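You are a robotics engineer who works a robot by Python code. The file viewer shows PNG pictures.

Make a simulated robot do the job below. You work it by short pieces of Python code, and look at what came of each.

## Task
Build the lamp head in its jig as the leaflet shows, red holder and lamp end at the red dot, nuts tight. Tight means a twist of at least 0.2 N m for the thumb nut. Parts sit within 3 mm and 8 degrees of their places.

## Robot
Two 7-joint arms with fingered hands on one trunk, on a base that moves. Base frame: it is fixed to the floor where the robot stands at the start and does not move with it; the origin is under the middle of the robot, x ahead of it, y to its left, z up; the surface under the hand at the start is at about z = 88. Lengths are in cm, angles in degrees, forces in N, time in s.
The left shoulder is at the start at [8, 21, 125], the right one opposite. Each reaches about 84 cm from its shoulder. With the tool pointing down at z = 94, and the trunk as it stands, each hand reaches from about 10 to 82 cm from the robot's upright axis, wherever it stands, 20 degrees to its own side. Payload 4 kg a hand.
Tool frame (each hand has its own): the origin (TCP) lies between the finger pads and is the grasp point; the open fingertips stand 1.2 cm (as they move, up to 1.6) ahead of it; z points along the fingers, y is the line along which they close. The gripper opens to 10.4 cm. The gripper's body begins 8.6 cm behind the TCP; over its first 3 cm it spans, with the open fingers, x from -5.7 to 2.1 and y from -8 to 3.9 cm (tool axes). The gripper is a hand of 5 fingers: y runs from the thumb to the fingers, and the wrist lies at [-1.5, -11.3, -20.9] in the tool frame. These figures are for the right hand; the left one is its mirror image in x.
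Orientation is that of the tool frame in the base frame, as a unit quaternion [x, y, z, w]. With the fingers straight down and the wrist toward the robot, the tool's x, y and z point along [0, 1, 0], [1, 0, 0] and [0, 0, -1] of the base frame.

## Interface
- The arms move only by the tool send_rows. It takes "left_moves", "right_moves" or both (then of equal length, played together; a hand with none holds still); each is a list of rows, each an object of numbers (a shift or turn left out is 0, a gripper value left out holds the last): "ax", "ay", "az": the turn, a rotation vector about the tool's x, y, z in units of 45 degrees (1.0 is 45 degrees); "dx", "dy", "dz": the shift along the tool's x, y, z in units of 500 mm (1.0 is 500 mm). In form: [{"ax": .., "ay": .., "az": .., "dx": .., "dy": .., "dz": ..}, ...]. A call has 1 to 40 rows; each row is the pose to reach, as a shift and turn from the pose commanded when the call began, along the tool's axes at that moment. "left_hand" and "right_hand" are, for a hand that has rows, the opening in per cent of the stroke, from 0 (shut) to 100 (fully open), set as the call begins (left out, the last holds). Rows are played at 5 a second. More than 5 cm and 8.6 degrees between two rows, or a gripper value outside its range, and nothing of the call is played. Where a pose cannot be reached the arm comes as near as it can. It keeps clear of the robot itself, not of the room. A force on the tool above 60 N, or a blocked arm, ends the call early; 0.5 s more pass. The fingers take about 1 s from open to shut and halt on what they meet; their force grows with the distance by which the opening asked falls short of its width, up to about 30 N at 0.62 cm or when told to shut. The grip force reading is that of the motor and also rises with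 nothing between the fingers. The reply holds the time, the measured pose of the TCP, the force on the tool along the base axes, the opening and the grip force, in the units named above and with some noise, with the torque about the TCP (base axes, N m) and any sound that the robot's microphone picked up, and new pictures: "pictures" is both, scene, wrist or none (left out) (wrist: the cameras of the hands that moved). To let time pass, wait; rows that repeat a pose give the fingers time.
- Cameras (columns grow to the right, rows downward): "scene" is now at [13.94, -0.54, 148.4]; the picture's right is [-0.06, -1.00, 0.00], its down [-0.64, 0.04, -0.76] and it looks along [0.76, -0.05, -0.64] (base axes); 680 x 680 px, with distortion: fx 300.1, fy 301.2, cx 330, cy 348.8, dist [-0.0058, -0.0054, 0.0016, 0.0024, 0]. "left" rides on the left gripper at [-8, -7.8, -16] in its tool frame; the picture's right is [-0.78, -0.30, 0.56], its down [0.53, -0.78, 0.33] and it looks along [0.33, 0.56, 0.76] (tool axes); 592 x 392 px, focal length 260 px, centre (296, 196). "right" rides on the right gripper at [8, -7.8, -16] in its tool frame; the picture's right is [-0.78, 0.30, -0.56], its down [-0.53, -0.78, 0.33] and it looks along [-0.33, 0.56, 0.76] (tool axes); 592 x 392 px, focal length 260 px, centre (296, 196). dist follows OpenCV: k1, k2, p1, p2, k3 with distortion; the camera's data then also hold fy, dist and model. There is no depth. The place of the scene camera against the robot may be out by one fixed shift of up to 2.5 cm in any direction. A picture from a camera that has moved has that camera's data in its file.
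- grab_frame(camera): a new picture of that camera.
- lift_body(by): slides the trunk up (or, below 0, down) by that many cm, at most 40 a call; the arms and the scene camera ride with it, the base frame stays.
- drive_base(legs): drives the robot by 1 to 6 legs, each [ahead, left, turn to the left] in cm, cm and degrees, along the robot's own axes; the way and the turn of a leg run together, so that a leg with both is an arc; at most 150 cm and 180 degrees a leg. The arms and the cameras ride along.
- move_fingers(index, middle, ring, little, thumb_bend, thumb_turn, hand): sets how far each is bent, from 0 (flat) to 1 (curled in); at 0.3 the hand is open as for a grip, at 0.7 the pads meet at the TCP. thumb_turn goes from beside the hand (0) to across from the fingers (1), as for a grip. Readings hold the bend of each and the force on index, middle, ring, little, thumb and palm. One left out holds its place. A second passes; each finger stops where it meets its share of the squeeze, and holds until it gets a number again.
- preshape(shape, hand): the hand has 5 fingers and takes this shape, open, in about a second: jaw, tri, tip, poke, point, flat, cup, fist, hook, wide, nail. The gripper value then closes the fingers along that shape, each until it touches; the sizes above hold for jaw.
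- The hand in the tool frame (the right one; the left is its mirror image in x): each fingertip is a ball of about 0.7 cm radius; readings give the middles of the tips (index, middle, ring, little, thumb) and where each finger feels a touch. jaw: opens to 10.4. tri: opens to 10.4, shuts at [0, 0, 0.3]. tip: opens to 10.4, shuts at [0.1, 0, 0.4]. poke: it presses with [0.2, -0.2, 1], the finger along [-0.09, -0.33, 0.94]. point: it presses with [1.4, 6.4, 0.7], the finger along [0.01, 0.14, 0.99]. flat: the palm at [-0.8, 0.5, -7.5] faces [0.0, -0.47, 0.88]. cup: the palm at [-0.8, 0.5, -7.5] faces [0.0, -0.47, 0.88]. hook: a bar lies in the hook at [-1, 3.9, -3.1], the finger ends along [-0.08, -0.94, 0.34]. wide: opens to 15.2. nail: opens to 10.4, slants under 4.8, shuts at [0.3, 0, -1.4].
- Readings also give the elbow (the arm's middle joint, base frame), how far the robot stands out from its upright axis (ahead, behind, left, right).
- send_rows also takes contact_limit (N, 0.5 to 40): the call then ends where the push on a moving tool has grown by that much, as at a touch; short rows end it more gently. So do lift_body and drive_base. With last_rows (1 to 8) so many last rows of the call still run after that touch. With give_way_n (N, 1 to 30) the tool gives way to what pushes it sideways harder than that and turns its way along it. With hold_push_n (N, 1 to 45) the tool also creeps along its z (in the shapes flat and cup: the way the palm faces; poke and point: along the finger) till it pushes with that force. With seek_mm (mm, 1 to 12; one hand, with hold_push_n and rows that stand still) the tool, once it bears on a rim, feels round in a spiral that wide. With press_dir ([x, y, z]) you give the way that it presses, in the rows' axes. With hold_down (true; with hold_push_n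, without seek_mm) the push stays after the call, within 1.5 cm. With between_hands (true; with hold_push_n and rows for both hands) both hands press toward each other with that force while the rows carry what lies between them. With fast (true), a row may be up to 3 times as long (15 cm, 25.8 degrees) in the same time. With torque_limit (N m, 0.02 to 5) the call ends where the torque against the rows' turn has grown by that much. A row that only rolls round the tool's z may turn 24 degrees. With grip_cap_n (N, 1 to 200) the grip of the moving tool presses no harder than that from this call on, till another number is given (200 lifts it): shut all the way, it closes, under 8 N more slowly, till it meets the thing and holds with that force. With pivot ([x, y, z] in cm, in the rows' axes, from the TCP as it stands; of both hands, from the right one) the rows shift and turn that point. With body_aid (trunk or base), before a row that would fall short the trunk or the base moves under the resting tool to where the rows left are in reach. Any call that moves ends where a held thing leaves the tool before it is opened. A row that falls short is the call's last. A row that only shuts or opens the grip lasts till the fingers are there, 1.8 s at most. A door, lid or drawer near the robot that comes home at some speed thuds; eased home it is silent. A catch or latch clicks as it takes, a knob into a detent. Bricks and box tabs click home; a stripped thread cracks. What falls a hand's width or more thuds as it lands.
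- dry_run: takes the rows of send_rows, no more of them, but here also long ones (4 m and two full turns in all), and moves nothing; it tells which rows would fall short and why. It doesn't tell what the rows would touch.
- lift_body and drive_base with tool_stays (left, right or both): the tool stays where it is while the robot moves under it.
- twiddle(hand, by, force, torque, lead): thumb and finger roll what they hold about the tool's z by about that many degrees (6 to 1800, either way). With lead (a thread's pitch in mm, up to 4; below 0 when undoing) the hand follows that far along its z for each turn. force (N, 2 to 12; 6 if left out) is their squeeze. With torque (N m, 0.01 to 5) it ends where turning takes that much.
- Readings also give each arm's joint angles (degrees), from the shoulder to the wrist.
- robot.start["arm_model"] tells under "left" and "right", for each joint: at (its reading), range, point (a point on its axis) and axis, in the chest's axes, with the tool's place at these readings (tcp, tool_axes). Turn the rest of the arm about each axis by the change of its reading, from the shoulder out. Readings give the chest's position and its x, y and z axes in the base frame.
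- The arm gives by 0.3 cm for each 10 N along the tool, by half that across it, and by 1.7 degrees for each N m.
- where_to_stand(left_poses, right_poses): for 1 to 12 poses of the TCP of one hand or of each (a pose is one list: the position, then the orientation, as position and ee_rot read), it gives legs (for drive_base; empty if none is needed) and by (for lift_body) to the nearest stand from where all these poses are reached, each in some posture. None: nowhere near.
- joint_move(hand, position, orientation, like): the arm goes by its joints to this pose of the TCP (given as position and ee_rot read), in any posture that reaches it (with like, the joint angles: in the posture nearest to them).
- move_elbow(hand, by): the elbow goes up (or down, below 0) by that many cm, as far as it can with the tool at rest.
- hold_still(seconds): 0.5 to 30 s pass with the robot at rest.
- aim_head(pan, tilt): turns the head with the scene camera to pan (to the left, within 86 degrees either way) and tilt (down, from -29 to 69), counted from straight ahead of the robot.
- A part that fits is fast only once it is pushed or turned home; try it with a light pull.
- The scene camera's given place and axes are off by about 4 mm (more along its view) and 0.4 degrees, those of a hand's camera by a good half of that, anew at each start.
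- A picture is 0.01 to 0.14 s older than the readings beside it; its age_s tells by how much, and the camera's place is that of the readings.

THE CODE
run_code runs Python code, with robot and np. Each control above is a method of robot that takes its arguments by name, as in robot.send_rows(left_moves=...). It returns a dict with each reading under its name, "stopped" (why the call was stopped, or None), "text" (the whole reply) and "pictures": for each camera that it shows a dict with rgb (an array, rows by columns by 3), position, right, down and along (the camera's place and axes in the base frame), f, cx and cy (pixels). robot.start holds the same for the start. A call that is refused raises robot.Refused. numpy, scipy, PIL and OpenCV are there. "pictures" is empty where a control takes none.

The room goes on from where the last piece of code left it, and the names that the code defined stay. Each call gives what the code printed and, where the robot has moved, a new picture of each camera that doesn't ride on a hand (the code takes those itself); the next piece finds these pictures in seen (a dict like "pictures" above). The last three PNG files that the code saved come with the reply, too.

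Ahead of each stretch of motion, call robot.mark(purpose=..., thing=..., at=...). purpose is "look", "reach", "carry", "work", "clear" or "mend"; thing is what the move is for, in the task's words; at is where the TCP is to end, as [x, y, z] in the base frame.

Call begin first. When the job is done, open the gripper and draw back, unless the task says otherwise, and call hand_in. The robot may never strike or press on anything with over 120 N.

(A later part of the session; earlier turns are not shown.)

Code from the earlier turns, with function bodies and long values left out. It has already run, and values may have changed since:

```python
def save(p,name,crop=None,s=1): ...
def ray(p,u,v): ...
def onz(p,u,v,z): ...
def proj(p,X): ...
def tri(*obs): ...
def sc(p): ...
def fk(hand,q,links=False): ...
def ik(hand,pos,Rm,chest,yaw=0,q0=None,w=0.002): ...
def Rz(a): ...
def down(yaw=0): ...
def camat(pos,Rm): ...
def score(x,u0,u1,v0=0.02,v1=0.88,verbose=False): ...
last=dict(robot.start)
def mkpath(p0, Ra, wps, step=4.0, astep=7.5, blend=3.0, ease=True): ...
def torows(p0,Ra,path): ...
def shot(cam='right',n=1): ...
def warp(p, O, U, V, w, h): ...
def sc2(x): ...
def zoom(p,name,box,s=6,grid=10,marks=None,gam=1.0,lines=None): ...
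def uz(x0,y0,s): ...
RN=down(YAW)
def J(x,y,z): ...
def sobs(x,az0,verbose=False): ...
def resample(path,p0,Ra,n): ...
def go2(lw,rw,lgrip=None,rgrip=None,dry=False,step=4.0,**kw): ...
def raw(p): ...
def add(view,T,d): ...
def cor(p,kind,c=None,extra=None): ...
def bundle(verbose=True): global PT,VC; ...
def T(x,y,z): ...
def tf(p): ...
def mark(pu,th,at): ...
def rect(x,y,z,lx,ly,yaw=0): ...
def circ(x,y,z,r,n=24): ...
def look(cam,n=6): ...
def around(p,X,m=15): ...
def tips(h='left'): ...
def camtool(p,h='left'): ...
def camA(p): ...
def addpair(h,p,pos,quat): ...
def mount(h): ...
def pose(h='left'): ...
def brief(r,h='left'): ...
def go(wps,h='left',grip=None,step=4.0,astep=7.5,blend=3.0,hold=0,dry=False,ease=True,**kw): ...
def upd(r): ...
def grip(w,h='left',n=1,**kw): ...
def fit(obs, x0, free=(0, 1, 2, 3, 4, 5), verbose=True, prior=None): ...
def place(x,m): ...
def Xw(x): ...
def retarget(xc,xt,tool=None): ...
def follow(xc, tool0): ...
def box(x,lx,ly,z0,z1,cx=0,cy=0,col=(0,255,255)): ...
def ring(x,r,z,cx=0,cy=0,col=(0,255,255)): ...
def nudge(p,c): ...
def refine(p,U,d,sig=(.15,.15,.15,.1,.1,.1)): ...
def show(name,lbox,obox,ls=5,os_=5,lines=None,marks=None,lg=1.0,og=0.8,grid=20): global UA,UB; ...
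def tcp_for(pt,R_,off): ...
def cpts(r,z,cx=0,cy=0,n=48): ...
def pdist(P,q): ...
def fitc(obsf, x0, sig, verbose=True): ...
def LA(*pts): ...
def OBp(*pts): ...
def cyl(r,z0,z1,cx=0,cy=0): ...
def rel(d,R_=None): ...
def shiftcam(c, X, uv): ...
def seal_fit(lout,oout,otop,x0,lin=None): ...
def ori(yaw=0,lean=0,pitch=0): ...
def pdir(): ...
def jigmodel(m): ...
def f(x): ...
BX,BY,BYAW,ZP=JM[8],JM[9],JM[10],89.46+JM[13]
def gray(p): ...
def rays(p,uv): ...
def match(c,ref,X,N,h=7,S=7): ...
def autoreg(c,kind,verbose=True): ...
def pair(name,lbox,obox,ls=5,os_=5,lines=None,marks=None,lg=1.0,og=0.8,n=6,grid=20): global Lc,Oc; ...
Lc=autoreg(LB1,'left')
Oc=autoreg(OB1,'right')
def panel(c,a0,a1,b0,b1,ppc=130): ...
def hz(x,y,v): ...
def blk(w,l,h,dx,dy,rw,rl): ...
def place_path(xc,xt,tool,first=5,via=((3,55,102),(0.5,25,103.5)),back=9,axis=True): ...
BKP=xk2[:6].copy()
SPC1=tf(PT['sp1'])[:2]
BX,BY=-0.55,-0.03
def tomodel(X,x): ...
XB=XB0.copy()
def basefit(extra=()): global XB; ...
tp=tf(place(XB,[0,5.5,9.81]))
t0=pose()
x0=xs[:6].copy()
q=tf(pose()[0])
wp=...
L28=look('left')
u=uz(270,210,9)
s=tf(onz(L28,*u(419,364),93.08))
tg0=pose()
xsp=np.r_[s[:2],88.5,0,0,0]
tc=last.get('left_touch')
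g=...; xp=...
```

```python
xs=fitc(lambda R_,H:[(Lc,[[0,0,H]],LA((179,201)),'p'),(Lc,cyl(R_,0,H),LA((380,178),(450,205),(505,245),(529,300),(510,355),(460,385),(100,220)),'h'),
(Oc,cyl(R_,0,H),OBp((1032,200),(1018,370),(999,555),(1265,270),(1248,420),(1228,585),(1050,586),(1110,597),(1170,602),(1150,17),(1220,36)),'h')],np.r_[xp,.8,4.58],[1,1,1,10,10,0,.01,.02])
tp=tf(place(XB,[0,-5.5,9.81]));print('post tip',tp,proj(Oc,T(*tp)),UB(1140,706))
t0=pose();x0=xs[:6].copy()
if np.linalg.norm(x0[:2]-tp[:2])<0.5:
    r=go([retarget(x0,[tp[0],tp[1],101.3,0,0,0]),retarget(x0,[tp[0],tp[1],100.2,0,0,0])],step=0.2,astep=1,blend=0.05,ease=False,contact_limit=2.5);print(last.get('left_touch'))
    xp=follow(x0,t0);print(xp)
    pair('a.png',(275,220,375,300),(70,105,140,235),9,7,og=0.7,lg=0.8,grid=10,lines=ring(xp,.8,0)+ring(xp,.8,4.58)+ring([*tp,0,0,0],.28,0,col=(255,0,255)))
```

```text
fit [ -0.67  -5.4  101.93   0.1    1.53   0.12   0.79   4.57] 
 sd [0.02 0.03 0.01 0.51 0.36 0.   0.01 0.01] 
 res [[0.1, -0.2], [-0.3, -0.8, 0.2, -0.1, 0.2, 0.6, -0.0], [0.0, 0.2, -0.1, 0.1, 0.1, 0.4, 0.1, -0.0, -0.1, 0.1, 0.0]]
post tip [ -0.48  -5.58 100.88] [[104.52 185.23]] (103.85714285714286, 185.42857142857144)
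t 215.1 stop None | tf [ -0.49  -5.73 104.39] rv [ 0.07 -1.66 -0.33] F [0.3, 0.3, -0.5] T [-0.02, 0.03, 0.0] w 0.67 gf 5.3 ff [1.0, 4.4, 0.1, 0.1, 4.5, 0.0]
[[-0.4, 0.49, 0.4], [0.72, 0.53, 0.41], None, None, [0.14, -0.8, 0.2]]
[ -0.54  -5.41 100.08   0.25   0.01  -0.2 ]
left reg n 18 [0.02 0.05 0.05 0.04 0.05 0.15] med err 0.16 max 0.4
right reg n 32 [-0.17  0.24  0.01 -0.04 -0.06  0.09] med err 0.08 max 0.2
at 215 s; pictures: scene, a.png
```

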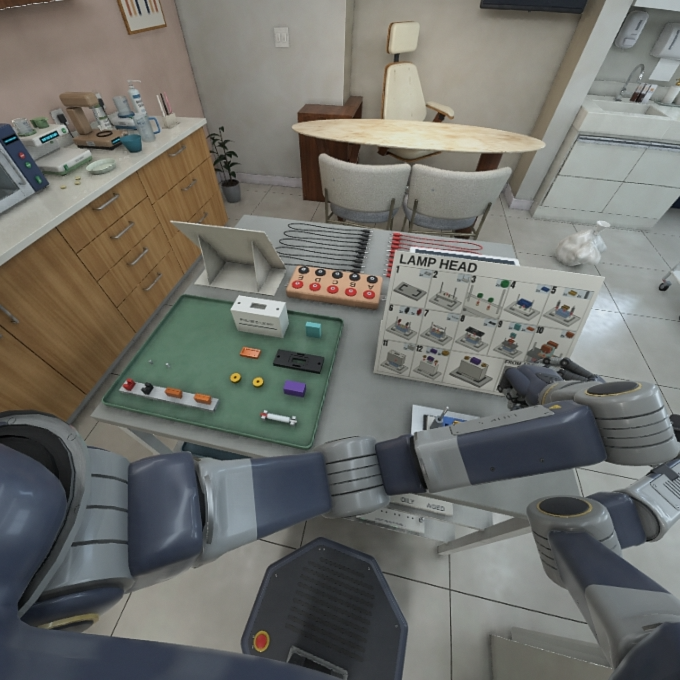

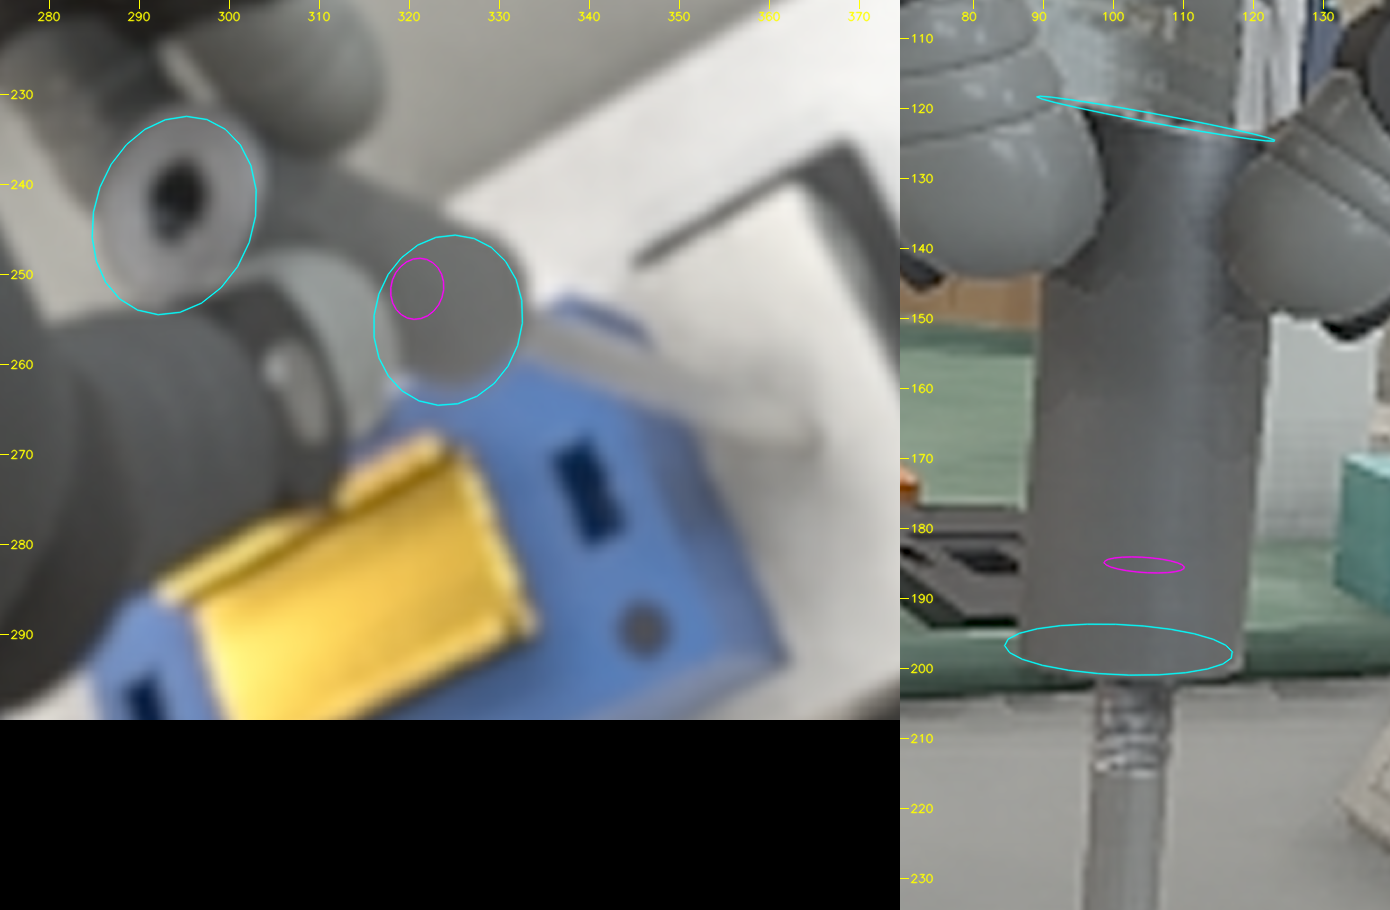

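```python
r=go([rel([0.05,-0.05,-1.5]),rel([0.05,-0.05,-9.1])],step=0.5,blend=0.3,ease=False,contact_limit=5);xp=follow(x0,t0);print(xp)
if xp[2]<91.5:
    mark('clear','second spacer',T(BX,BY-5.5,103.5))
    r=grip(3.2)
    pair('b.png',(240,190,380,300),(0,140,160,350),5,4,og=0.7,lg=0.8,grid=10,lines=ring([*tp[:2],ZP,0,0,0],.8,4.58))
    HK=np.array([-4.6,72.2]);HR=np.array([-4.6,77.2])
    q=tf(pose()[0]);mark('reach','black holder',T(*HK,91.3))
    wp=[(T(q[0],q[1],99),RN),(T(q[0],q[1],104.5),RN),(T(-1,25,104),RN),(T(HK[0],HK[1]-5,100),RN),(T(HK[0],HK[1],95.5),RN)]
    r=go(wp,blend=3)
    r=upd(robot.preshape(shape='tip',hand='left'));brief(r)
    L29=look('left');O10=autoreg(look('right'),'right')
    zoom(L29,'a.png',(260,200,420,300),9,10,gam=0.7);
```

```text
t 219.3 stop None | tf [-0.42 -5.88 95.4 ] rv [ 0.02 -1.75 -0.21] F [0.1, 0.6, -0.2] T [-0.01, 0.0, -0.04] w 0.75 gf 5.1 ff [1.9, 5.1, 0.0, 0.0, 4.8, 0.0]
[-0.47 -5.57 91.1   0.2  -0.08 -0.09]
t 220.8 stop None | tf [-0.46 -5.85 95.38] rv [ 0.06 -1.7  -0.29] F [0.6, 0.1, 0.4] T [0.02, 0.03, -0.03] w 3.27 gf 0.0 ff [0.1, 0.0, 0.1, 0.1, 0.0, 0.0]
   tips [[-0.77, 2.31, 0.42], [0.9, 2.29, 0.43], [2.54, -0.71, -5.83], [3.62, -0.83, -6.32], [0.17, -2.51, 0.29]] 
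   touch None
left reg n 17 [-0.07  0.01  0.05  0.08  0.1   0.25] med err 0.13 max 0.8
right reg n 32 [-0.18  0.23  0.01 -0.04 -0.07  0.09] med err 0.08 max 0.2
t 226.7 stop None | tf [-4.52 72.17 95.26] rv [-0.15  0.29 -0.09] F [-1.2, 0.2, -0.5] T [0.0, -0.02, 0.01] w 3.26 gf 0.0 ff [0.1, 0.1, 0.0, 0.1, 0.0, 0.0]
t 227.6 stop None | tf [-4.54 72.17 95.26] rv [-0.17  0.29 -0.06] F [0.1, -0.3, 1.1] T [0.03, -0.03, -0.01] w 9.15 gf 0.0 ff [0.0, 0.0, 0.0, 0.0, 0.1, 0.0]
right reg n 32 [-0.07  0.23 -0.06 -0.13 -0.05 -0.04] med err 0.05 max 0.2
at 233 s; pictures: scene, b.png, a.png
```

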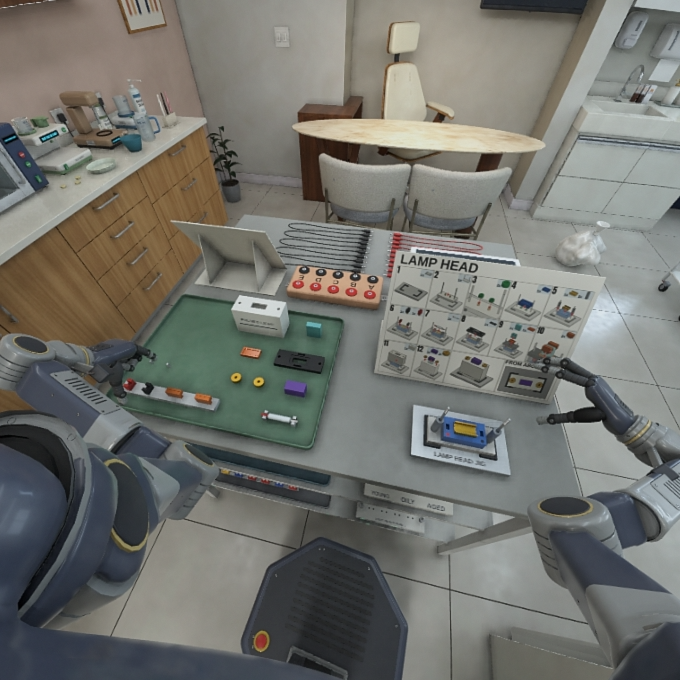

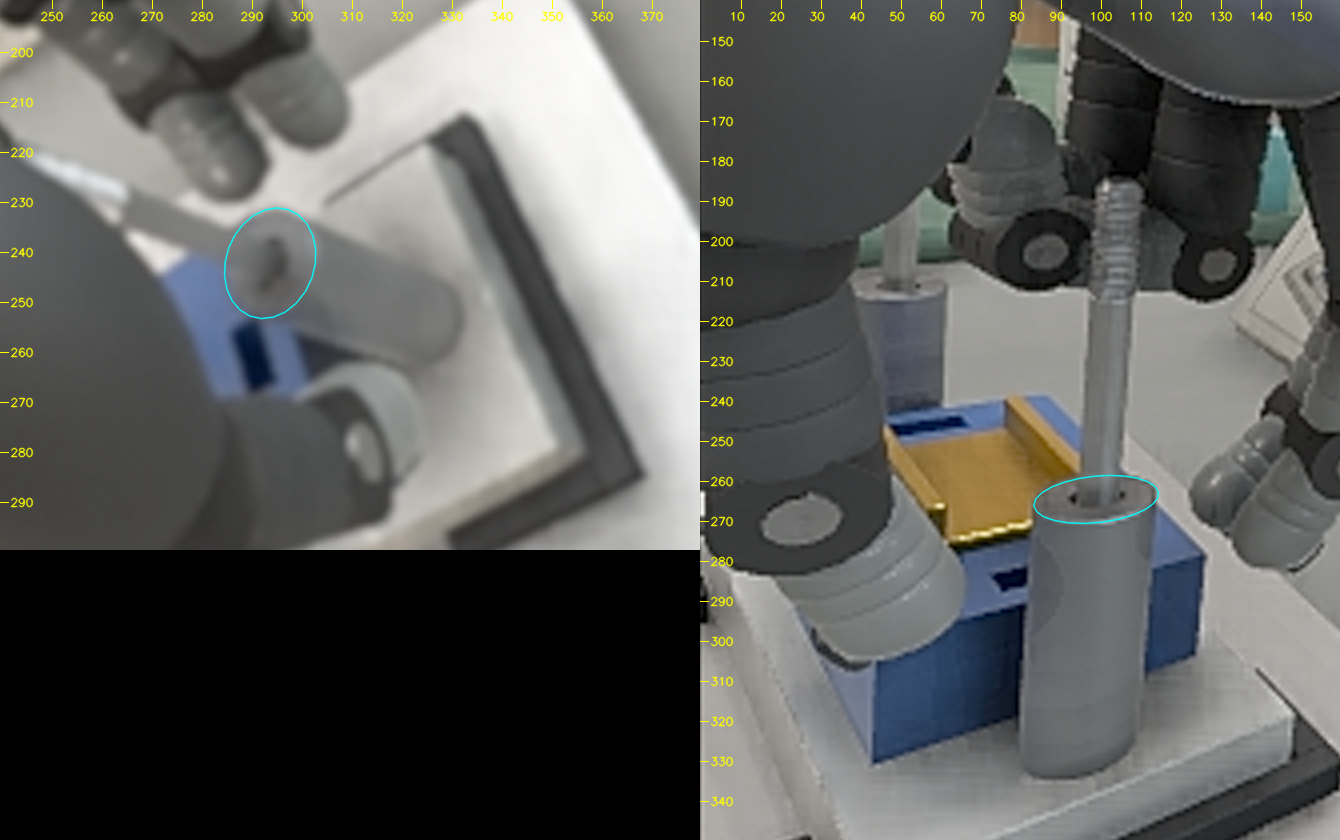

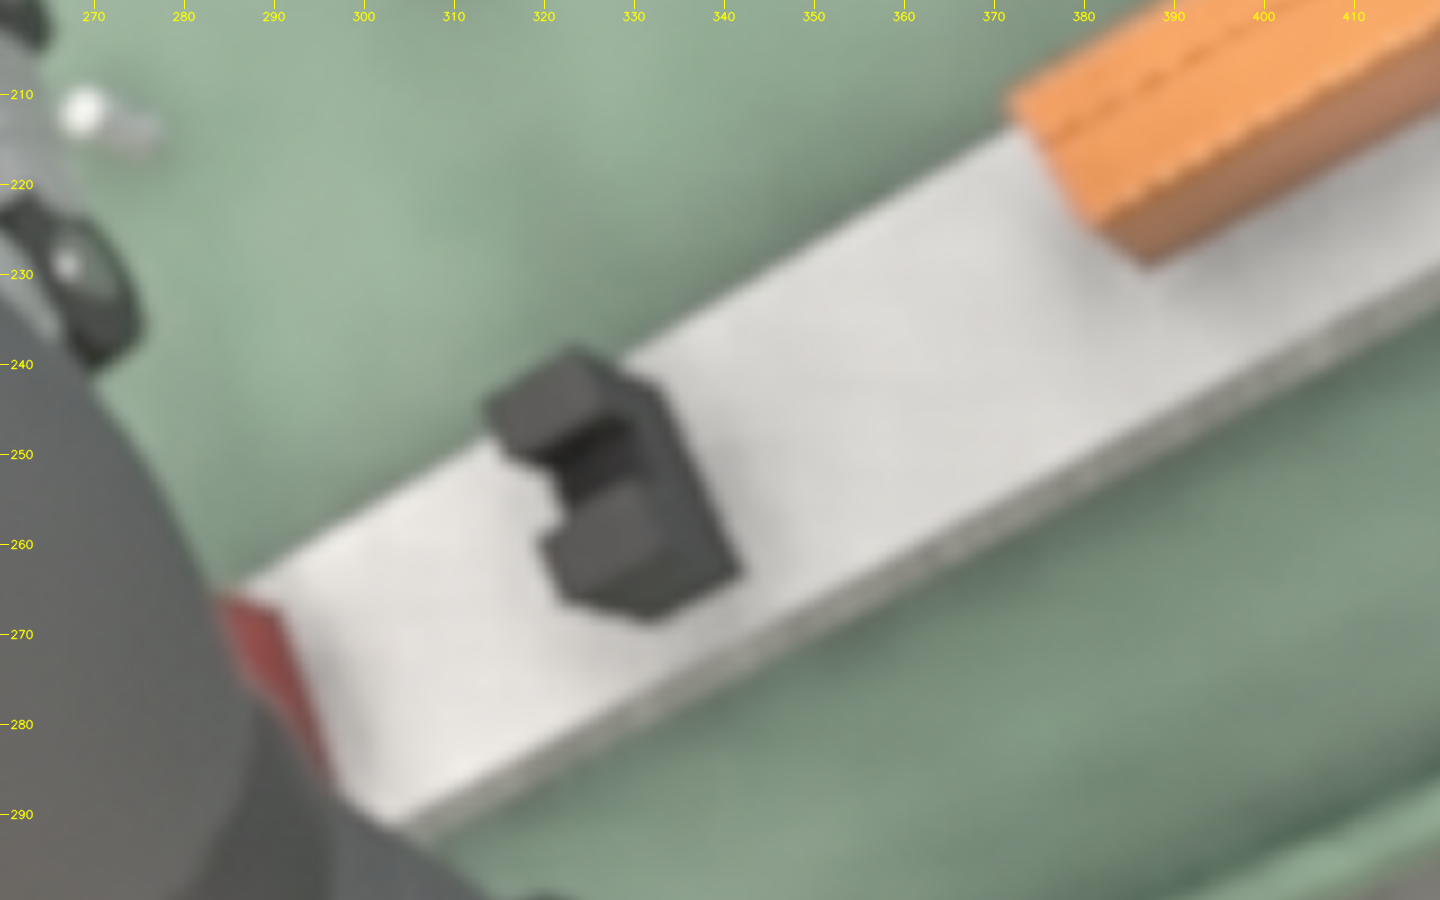

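```python
u=uz(260,200,9)
xh=fitc(lambda w,l,h,g_:[(L29,[[w,l,h],[w,-l,h],[w,-l,0],[-w,-l,0],[-w,l,0],[-w,l,h],[-w,-l,h],[-g_,l,h],[-g_,-l,h],[g_,l,h]],[u(*p) for p in[(479,405),(577,343),(663,386),(747,575),(652,627),(562,604),(662,548),(535,541),(637,482),(503,459)]],'p')],[*HK,89.72,0,0,0,.95,.5,1.8,.35],[1,1,0,0,0,5,.2,.2,.4,.2])
print(tf(onz(L29,*u(620,360),89.72)),tf(onz(L29,*u(390,825),89.72)),tf(onz(L29,*u(1149,272),89.72)),tf(onz(L29,*u(280,610),89.72)),tf(onz(L29,*u(340,797),89.72)))
```

```text
fit [-4.66 72.26 89.72  0.    0.    0.39  1.05  0.57  1.88  0.42] 
 sd [0.02 0.02 0.   0.   0.   0.6  0.01 0.01 0.05 0.02] 
 res [[0.2, -0.2, -0.1, 0.2, 0.0, -0.3, 0.2, -0.1, -0.0, 0.0, -0.2, 0.0, 0.0, -0.1, 0.1, 0.1, -0.2, 0.2, 0.1, 0.2]]
[-3.16 72.03 89.72] [-6.22 76.28 89.72] [-5.03 66.99 89.72] [-3.65 76.74 89.72] [-5.73 76.73 89.72]
at 233 s; pictures: none, as the robot has not moved
```

```python
g=tcp_for(T(xh[0],xh[1],89.72+1.15),RN,np.array([0.0,0.0,0.3]))
r=go([(g+[0,0,1.2],RN)],grip=3.2,step=0.7);print(last['left_fingertips'])
r=go([(g,RN)],step=0.4,ease=False,contact_limit=3)
r=grip(0,n=6,grip_cap_n=7.5)
L30=look('left');tg0=pose()
zoom(L30,'a.png',(265,210,335,280),11,10,gam=0.7,lines=box(xh[:6],2.08,1.12,0,1.88));
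```

```text
t 237.1 stop None | tf [-4.86 72.23 92.46] rv [-0.01 -0.12 -0.12] F [-1.2, -0.2, -0.5] T [0.03, -0.02, 0.01] w 3.09 gf 0.1 ff [0.0, 0.1, 0.0, 0.1, 0.0, 0.0]
[[-0.09, 2.16, 0.33], [0.94, -0.31, -4.81], [2.5, -0.71, -5.59], [3.51, -0.84, -6.19], [-0.02, -2.21, 0.33]]
t 238.2 stop None | tf [-4.57 72.21 91.14] rv [-0.07 -0.21  0.09] F [-0.4, -0.5, 0.9] T [-0.04, 0.0, -0.01] w 3.14 gf 0.1 ff [0.0, 0.0, 0.1, 0.1, 0.1, 0.0]
t 240.4 stop None | tf [-4.57 72.2  91.15] rv [-0.05 -0.21  0.1 ] F [0.1, -0.3, -0.3] T [0.02, 0.0, 0.04] w 1.62 gf 8.2 ff [7.0, 0.1, 0.0, 0.0, 7.1, 0.2]
   tips [[0.03, 1.49, 0.37], [0.79, -0.32, -5.73], [2.5, -0.5, -6.52], [3.7, -0.63, -6.96], [-0.05, -1.69, 0.34]] 
   touch [[0.06, 0.96, 0.4], None, None, None, [0.04, -1.16, 0.23]]
at 240 s; pictures: scene, a.png
```

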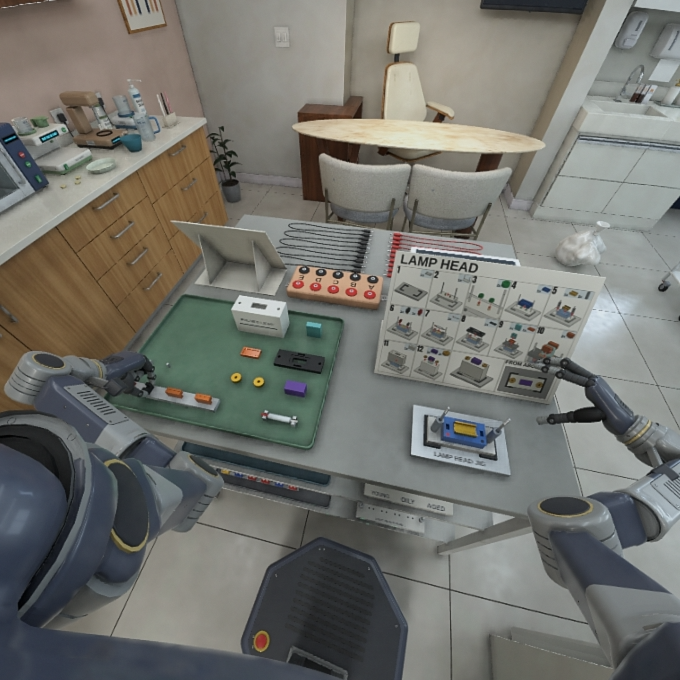

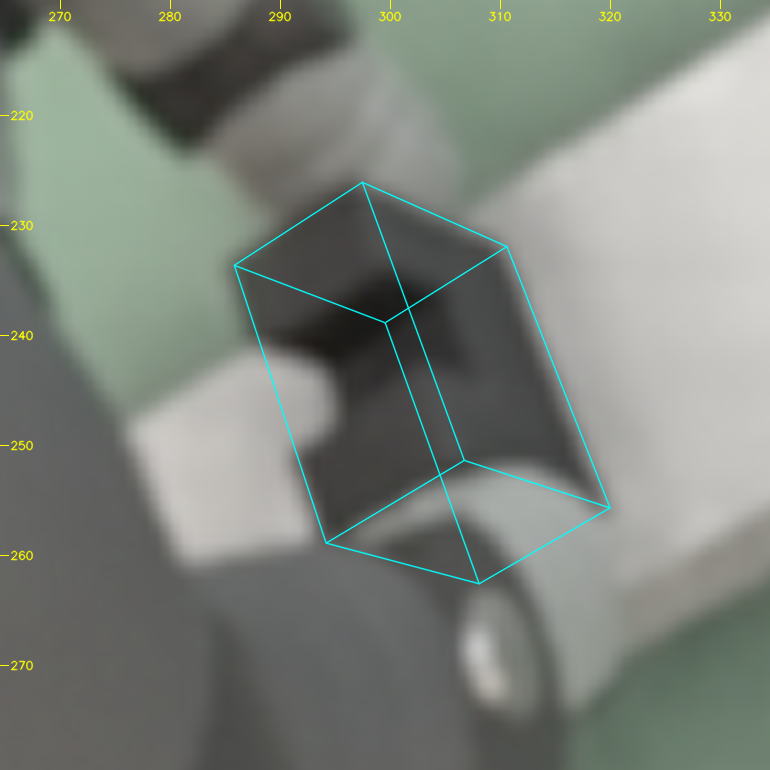

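```python
mark('carry','black holder',T(BX,BY-3.4,94.75))
r=go([rel([0,0,2.0])],step=0.5,ease=False,contact_limit=6);print(last.get('left_touch'))
if not r['stopped']:
    g,R_=retarget(xh[:6],[-0.52,-3.35,95.0,0,0,0],tg0)
    r=go([rel([0,0,4]),(T(-3,62,100),RN),(T(-1,25,105),R_),(g+[0,0.5,8.7],R_),(g,R_)],step=3.5,hold=1);print(last.get('left_touch'))
    xp=follow(xh[:6],tg0);print(xp)
    pair('a.png',(275,210,365,290),(45,225,135,310),9,9,og=0.6,lg=0.6,grid=10)
    basefit()
```

```text
t 241.8 stop None | tf [-4.67 72.25 93.24] rv [-0.05 -0.2   0.06] F [0.7, 0.0, 0.2] T [0.01, -0.01, 0.02] w 1.62 gf 7.4 ff [6.9, 0.0, 0.0, 0.0, 7.0, 0.0]
[[0.05, 1.03, 0.39], None, None, None, [-0.01, -1.14, 0.3]]
t 248.2 stop None | tf [ 0.01 -3.38 96.03] rv [ 0.01 -0.24 -0.24] F [0.1, -0.2, -0.1] T [0.0, 0.01, -0.02] w 1.59 gf 7.6 ff [7.0, 0.1, 0.0, 0.0, 6.9, 0.1]
[[-0.02, 0.98, 0.37], None, None, None, [-0.04, -1.16, 0.28]]
[-0.08 -3.33 94.59  0.06 -0.03  0.06]
left reg n 18 [ 0.04 -0.02  0.23  0.02  0.14  0.06] med err 0.14 max 0.6
right reg n 32 [-0.09  0.24 -0.02  0.05 -0.03  0.05] med err 0.09 max 0.2
fit [-0.47 -0.07 91.07  0.    0.   -0.06] 
 sd [0.04 0.02 0.   0.   0.   0.3 ] 
 res [[0.2, -0.2], [0.0, -0.1], [0.2, 0.4], [0.5, 0.2]]
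at 248 s; pictures: scene, a.png
```

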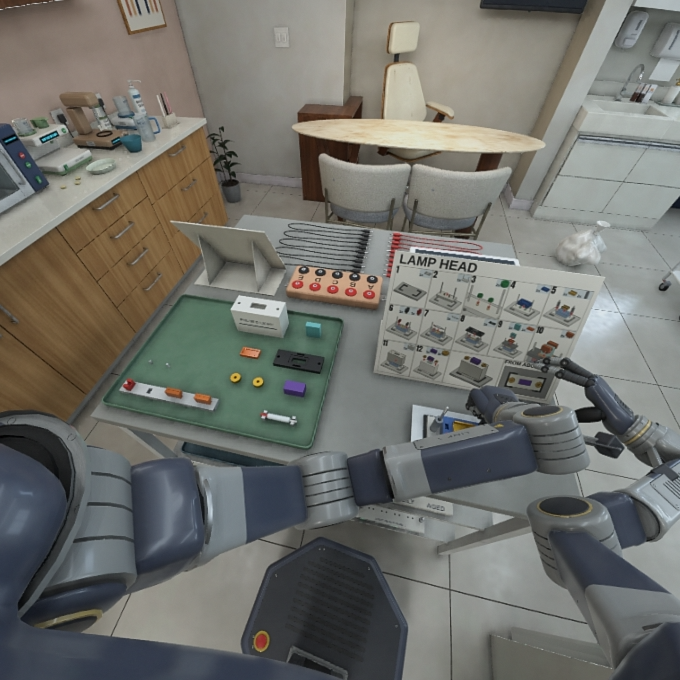

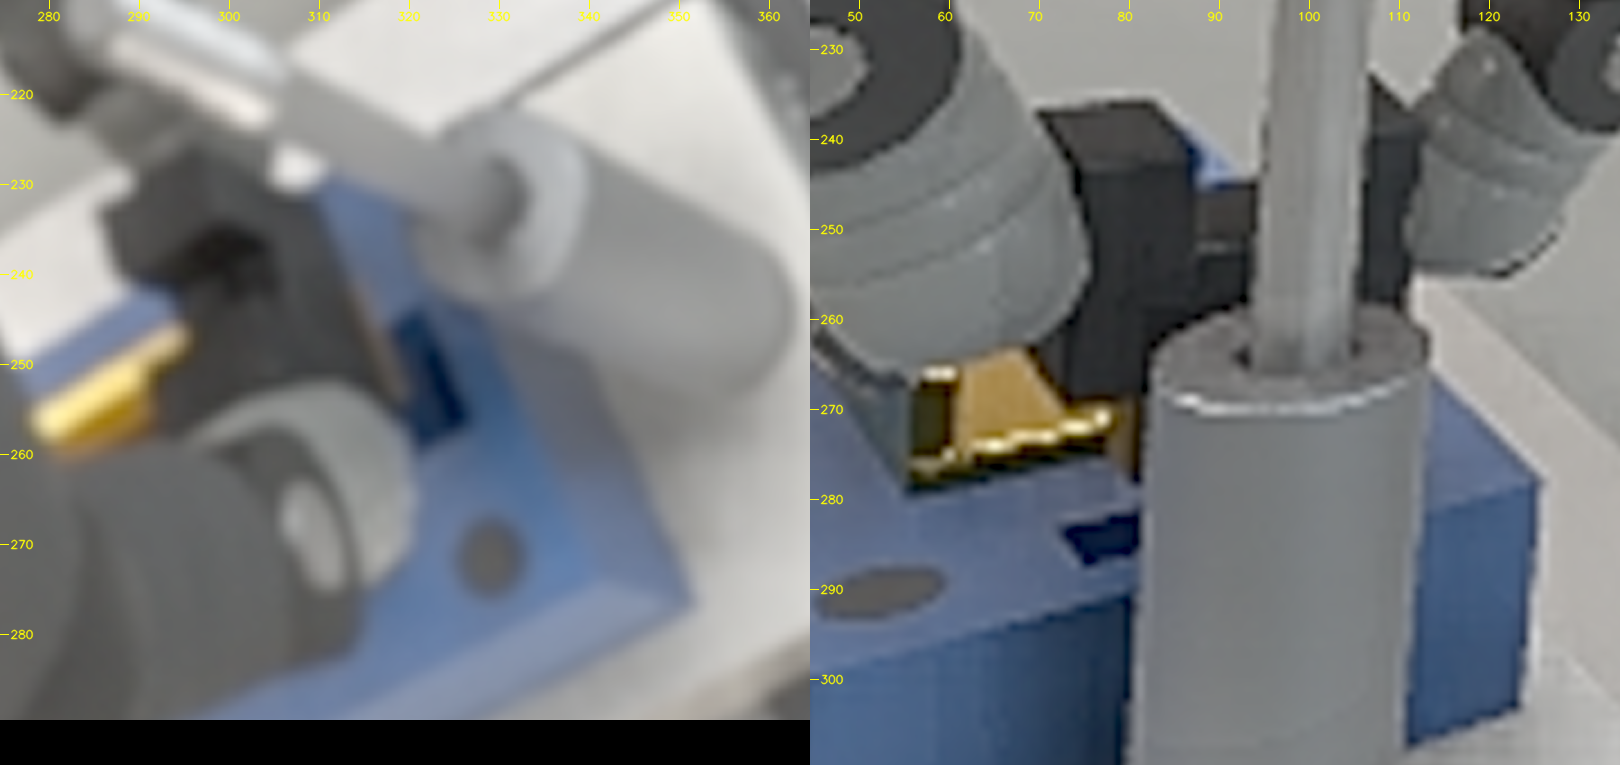

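```python
xh2=fitc(lambda w,l,h,g_:[(Lc,[[w,l,h],[w,-l,0],[g_,l,h]],LA((99,208),(319,204),(124,277)),'p'),(Lc,[[w,-l,0],[-w,-l,0]],LA((350,280),(385,370)),'c'),
(Oc,[[-w,l,h],[-g_,l,h],[-g_,-l,h],[-w,-l,h],[w,-l,h]],OBp((1036,111),(1153,100),(1201,160),(1078,168),(1427,130)),'p'),(Oc,[[w,-l,0],[w,-l,h]],OBp((1412,290)),'c')],np.r_[xp,1.04,.56,1.88,.42],[1,1,1,10,10,10,.02,.02,.03,.02])
def bfit(obs,x0=None):
    x0=BKP if x0 is None else x0
    return fitc(lambda:[(c,m,px,'p') for c,m,px in obs],x0,[.3,.3,.02,0,0,.7])
w_,l_,dx_=2.28,4.17,1.69
BKP=bfit([(Lc,[[-dx_,-3.4,0],[.62,-3.7,0],[-.62,-3.7,0],[-.62,-3.1,0],[-w_,-l_,-2.2]],LA((490,558),(421,308),(470,428),(420,449),(697,603))),(Oc,[[-dx_,-3.4,0],[-.62,-3.1,0],[-.62,-3.7,0],[w_,-l_,0],[w_,-l_,-2.2]],OBp((880,593),(1060,527),(1085,566),(1543,480),(1522,711)))])
sl=tf(place(BKP,[0,-3.4,0]));print('slot',sl,'tab',tf(place(xh2[:6],[0,0,-0.8])))
show('a.png',(275,210,365,290),(45,225,135,310),9,9,og=0.6,lg=0.6,grid=10,lines=box(xh2[:6],2.08,1.12,0,1.88)+box(xh2[:6],1.1,.45,0,-.8,col=(255,255,0))+box(BKP,1.24,.6,0,0,0,-3.4,col=(255,0,255)))
```

```text
fit [-0.22 -3.24 94.64  1.96  1.53 -1.04  1.08  0.55  1.88  0.39] 
 sd [0.03 0.03 0.04 1.25 0.95 1.1  0.01 0.01 0.03 0.02] 
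 res [[0.1, -0.3, 0.3, -0.2, -0.3, 0.1], [0.0, -0.2], [0.0, 0.1, -0.3, 0.0, -0.1, -0.3, 0.6, 0.4, 0.0, -0.0], [0.6]]
fit [-0.46 -0.09 93.29  0.    0.   -0.24] 
 sd [0.03 0.02 0.02 0.   0.   0.45] 
 res [[0.0, 0.0, 0.0, -0.6, 0.3, -0.0, -0.4, 1.2, 0.2, 0.7], [0.6, 0.1, 0.1, 0.2, 0.2, -0.1, -0.2, -0.1, -0.2, -0.1]]
slot [-0.48 -3.49 93.29] tab [-0.24 -3.21 93.84]
at 248 s; pictures: a.png
```

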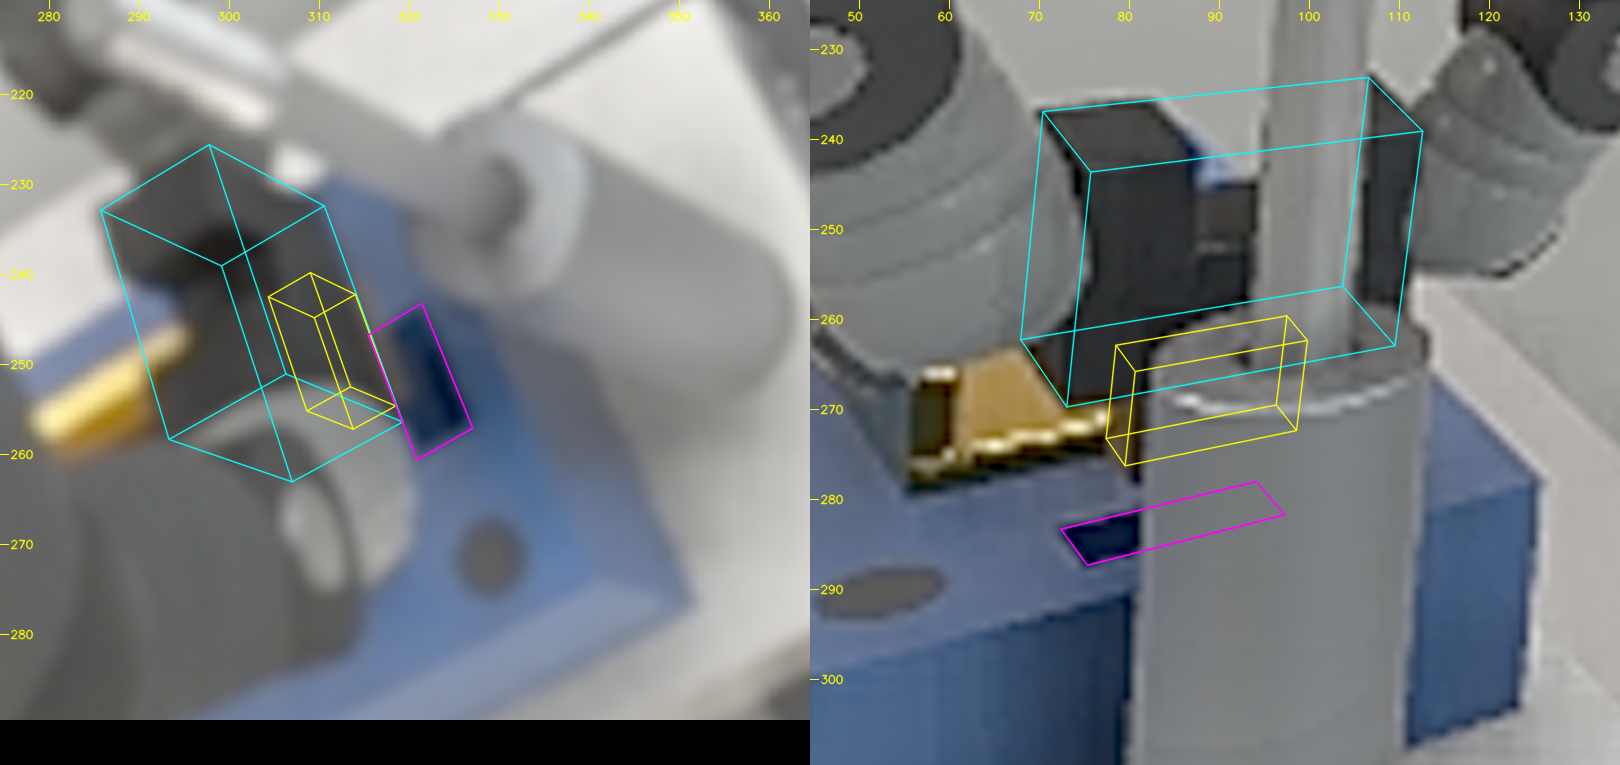

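```python
t0=pose();x0=xh2[:6].copy()
r=go([retarget(x0,[sl[0],sl[1],94.55,1,0.7,-0.5])],astep=1,hold=1)
xp=follow(x0,t0);print(xp)
d=np.r_[sl[:2]-xp[:2],0]*0.7
r=go([rel(d+[0,0,-0.15]),rel(d+[0,0,93.15-xp[2]])],step=0.18,blend=0.05,ease=False,contact_limit=3.5);print(last.get('left_touch'))
xp=follow(x0,t0);print(xp)
pair('a.png',(275,210,365,290),(45,235,135,320),9,9,og=0.6,lg=0.6,grid=10,lines=box([sl[0],sl[1],93.29,0,0,0],2.12,1.12,0,1.88))
```

```text
t 249.2 stop None | tf [-0.2  -3.54 96.06] rv [-0.74 -0.86  0.69] F [0.3, -0.6, 0.2] T [-0.02, -0.04, -0.03] w 1.59 gf 7.6 ff [7.1, 0.1, 0.0, 0.1, 7.2, 0.0]
[-0.43 -3.41 94.67  1.2   0.91 -0.11]
t 251.8 stop stopped in row 9 (left hand): the force on the tool changed by as much as was asked; the commanded pose now lies on the row's line, as far along as the tool got | tf [-0.52 -3.56 94.81] rv [-0.65 -0.66  0.61] F [0.8, -0.7, -0.1] T [0.01, -0.02, -0.03] w 1.59 gf 8.1 ff [7.6, 0.1, 0.0, 0.0, 7.2, 0.0]
   > stopped in row 9 (left hand): the force on the tool changed by as much as was asked; the commanded pose now lies on the row's line, as far along as the tool got
[[-0.04, 1.08, 0.41], None, None, None, [-0.02, -1.08, 0.31]]
[-0.74 -3.44 93.42  1.28  1.11 -0.19]
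left reg n 18 [ 0.03 -0.04  0.04  0.07  0.    0.15] med err 0.16 max 0.5
right reg n 32 [-0.09  0.24 -0.03  0.04 -0.03  0.06] med err 0.09 max 0.3
at 252 s; pictures: scene, a.png
```

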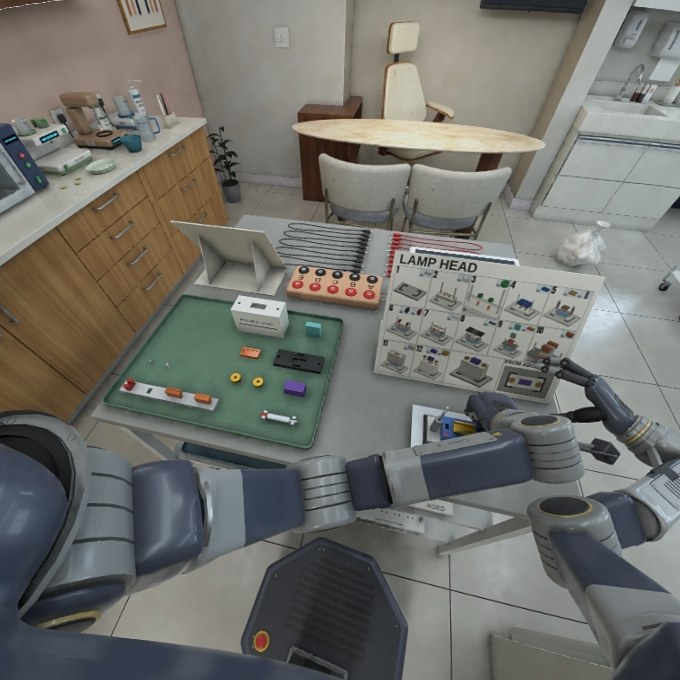

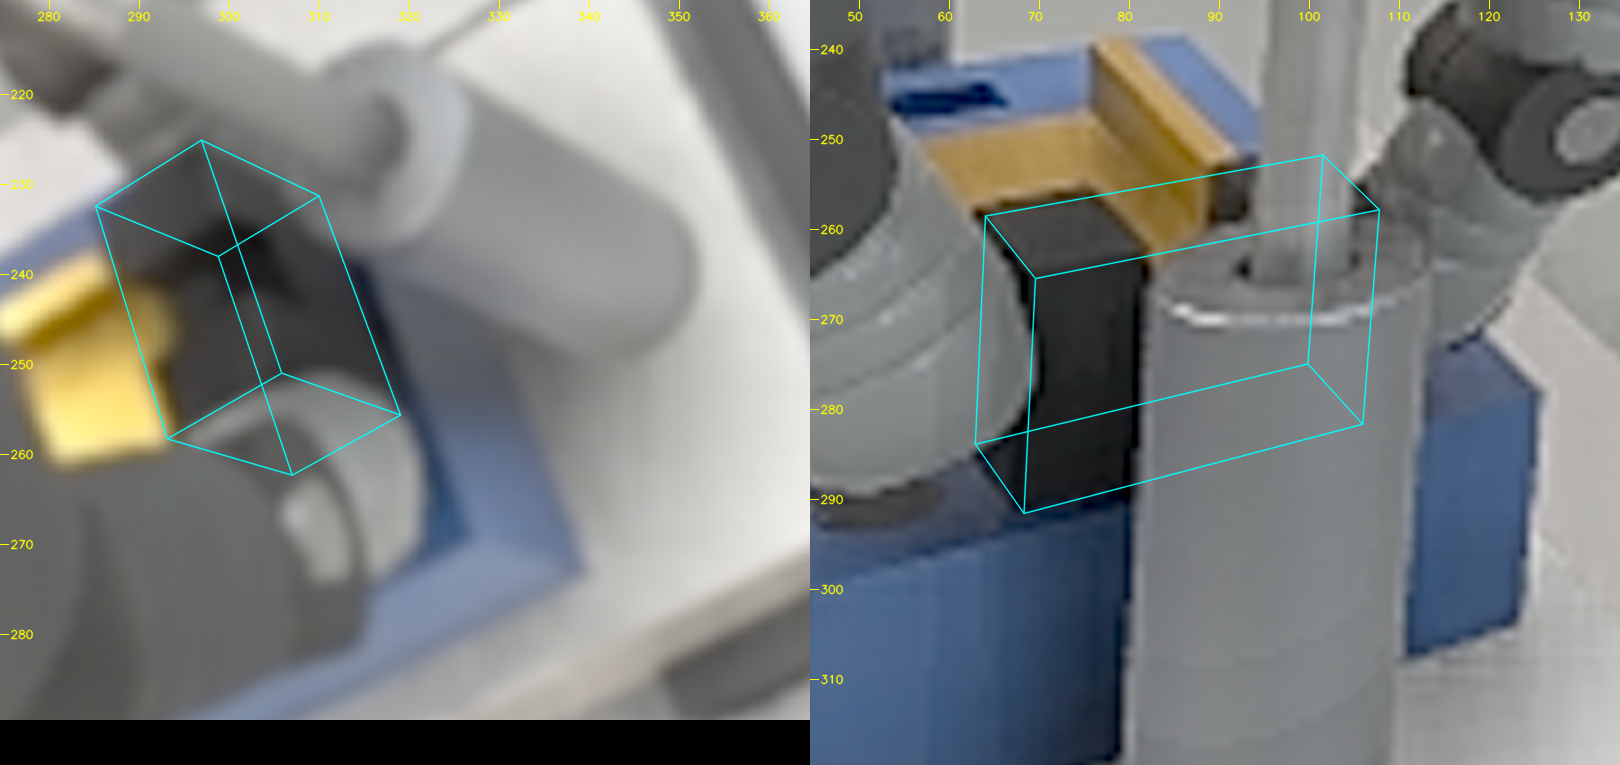

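```python
mark('work','black holder',pose()[0]-[0,0,0.15])
r=upd(robot.send_rows(left_moves=[dict(dx=0.0)]*4,hold_push_n=6));brief(r);print(last.get('left_touch'),follow(x0,t0))
mark('clear','black holder',T(BX,BY-3,104))
r=grip(3.2)
pair('a.png',(275,210,365,290),(45,235,135,320),9,9,og=0.6,lg=0.6,grid=10,lines=box([sl[0],sl[1],93.29,0,0,0],2.12,1.12,0,1.88))
```

```text
t 252.9 stop None | tf [-0.39 -3.65 94.69] rv [-0.91 -0.91  0.61] F [-0.6, 0.6, 6.4] T [-0.01, 0.04, 0.0] w 1.6 gf 7.7 ff [8.1, 0.0, 0.0, 0.1, 8.0, 0.0]
[[0.04, 1.21, 0.41], None, None, None, [0.02, -1.14, 0.36]] [-0.6  -3.53 93.3   1.02  0.86 -0.19]
t 254.9 stop None | tf [-0.33 -3.69 94.67] rv [-0.83 -0.97  0.66] F [0.1, 0.2, -0.3] T [0.01, 0.0, 0.0] w 3.23 gf 0.1 ff [0.0, 0.1, 0.0, 0.0, 0.0, 0.0]
   tips [[0.02, 2.42, 0.37], [0.95, -0.41, -4.79], [2.55, -0.73, -5.66], [3.7, -0.81, -6.32], [-0.01, -2.47, 0.33]] 
   touch None
left reg n 18 [-0.06 -0.07  0.18  0.06  0.08  0.08] med err 0.13 max 0.7
right reg n 32 [-0.1   0.23 -0.03  0.05 -0.04  0.06] med err 0.08 max 0.2
at 255 s; pictures: scene, a.png
```

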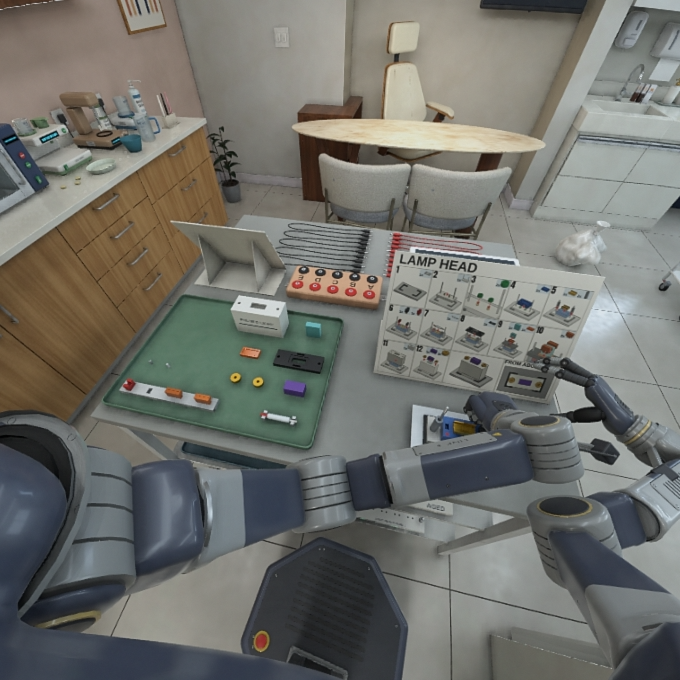

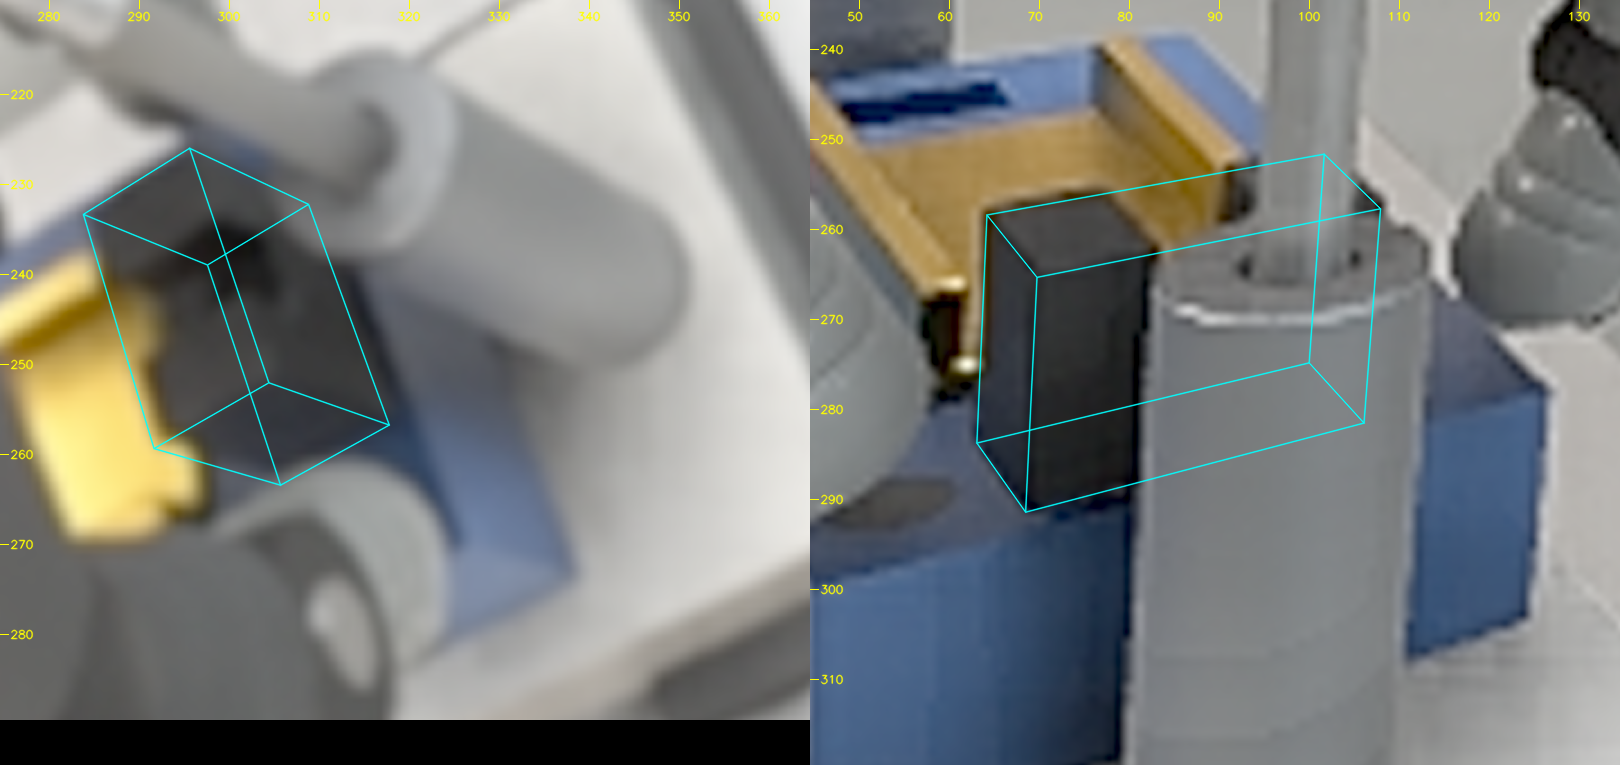

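```python
HR=np.array([-4.66,77.26]);q=tf(pose()[0]);print(last['left_bend'])
mark('reach','red holder',T(*HR,91.2))
wp=[(T(q[0],q[1]+0.2,98),RN),(T(q[0],q[1]+0.5,104.5),RN),(T(-1,25,104),RN),(T(HR[0],HR[1]-5,100),RN),(T(HR[0],HR[1],94.5),RN)]
r=go(wp,blend=3)
r=upd(robot.move_fingers(middle=0.38,ring=0.35,little=0.35,hand='left'));brief(r);print(last['left_fingertips'],last['left_bend'],last['left_shape'])
L31=look('left')
xh=np.array([*HR,89.72,0,0,0])
zoom(L31,'a.png',(240,180,370,300),8,10,gam=0.8,lines=box(xh,2.12,1.12,0,1.88));
```

```text
[0.56, 0.93, 0.96, 0.97, 0.57, 1.0]
t 260.5 stop None | tf [-4.33 77.43 94.28] rv [-0.09  0.07 -0.24] F [0.9, 0.3, 0.1] T [0.0, -0.02, 0.0] w 3.23 gf 0.0 ff [0.0, 0.1, 0.0, 0.0, 0.0, 0.1]
t 262.6 stop None | tf [-4.43 77.25 94.35] rv [-0.04  0.15 -0.29] F [-0.5, 0.0, -0.6] T [0.03, -0.02, 0.02] w 3.28 gf 0.1 ff [0.1, 0.0, 0.0, 0.1, 0.1, 0.1]
[[0.02, 2.42, 0.37], [0.85, 0.29, -3.07], [2.71, -0.33, -3.79], [3.84, -0.61, -4.87], [-0.01, -2.47, 0.33]] [0.56, 0.83, 0.85, 0.88, 0.57, 1.0] fingers
at 263 s; pictures: scene, a.png
```

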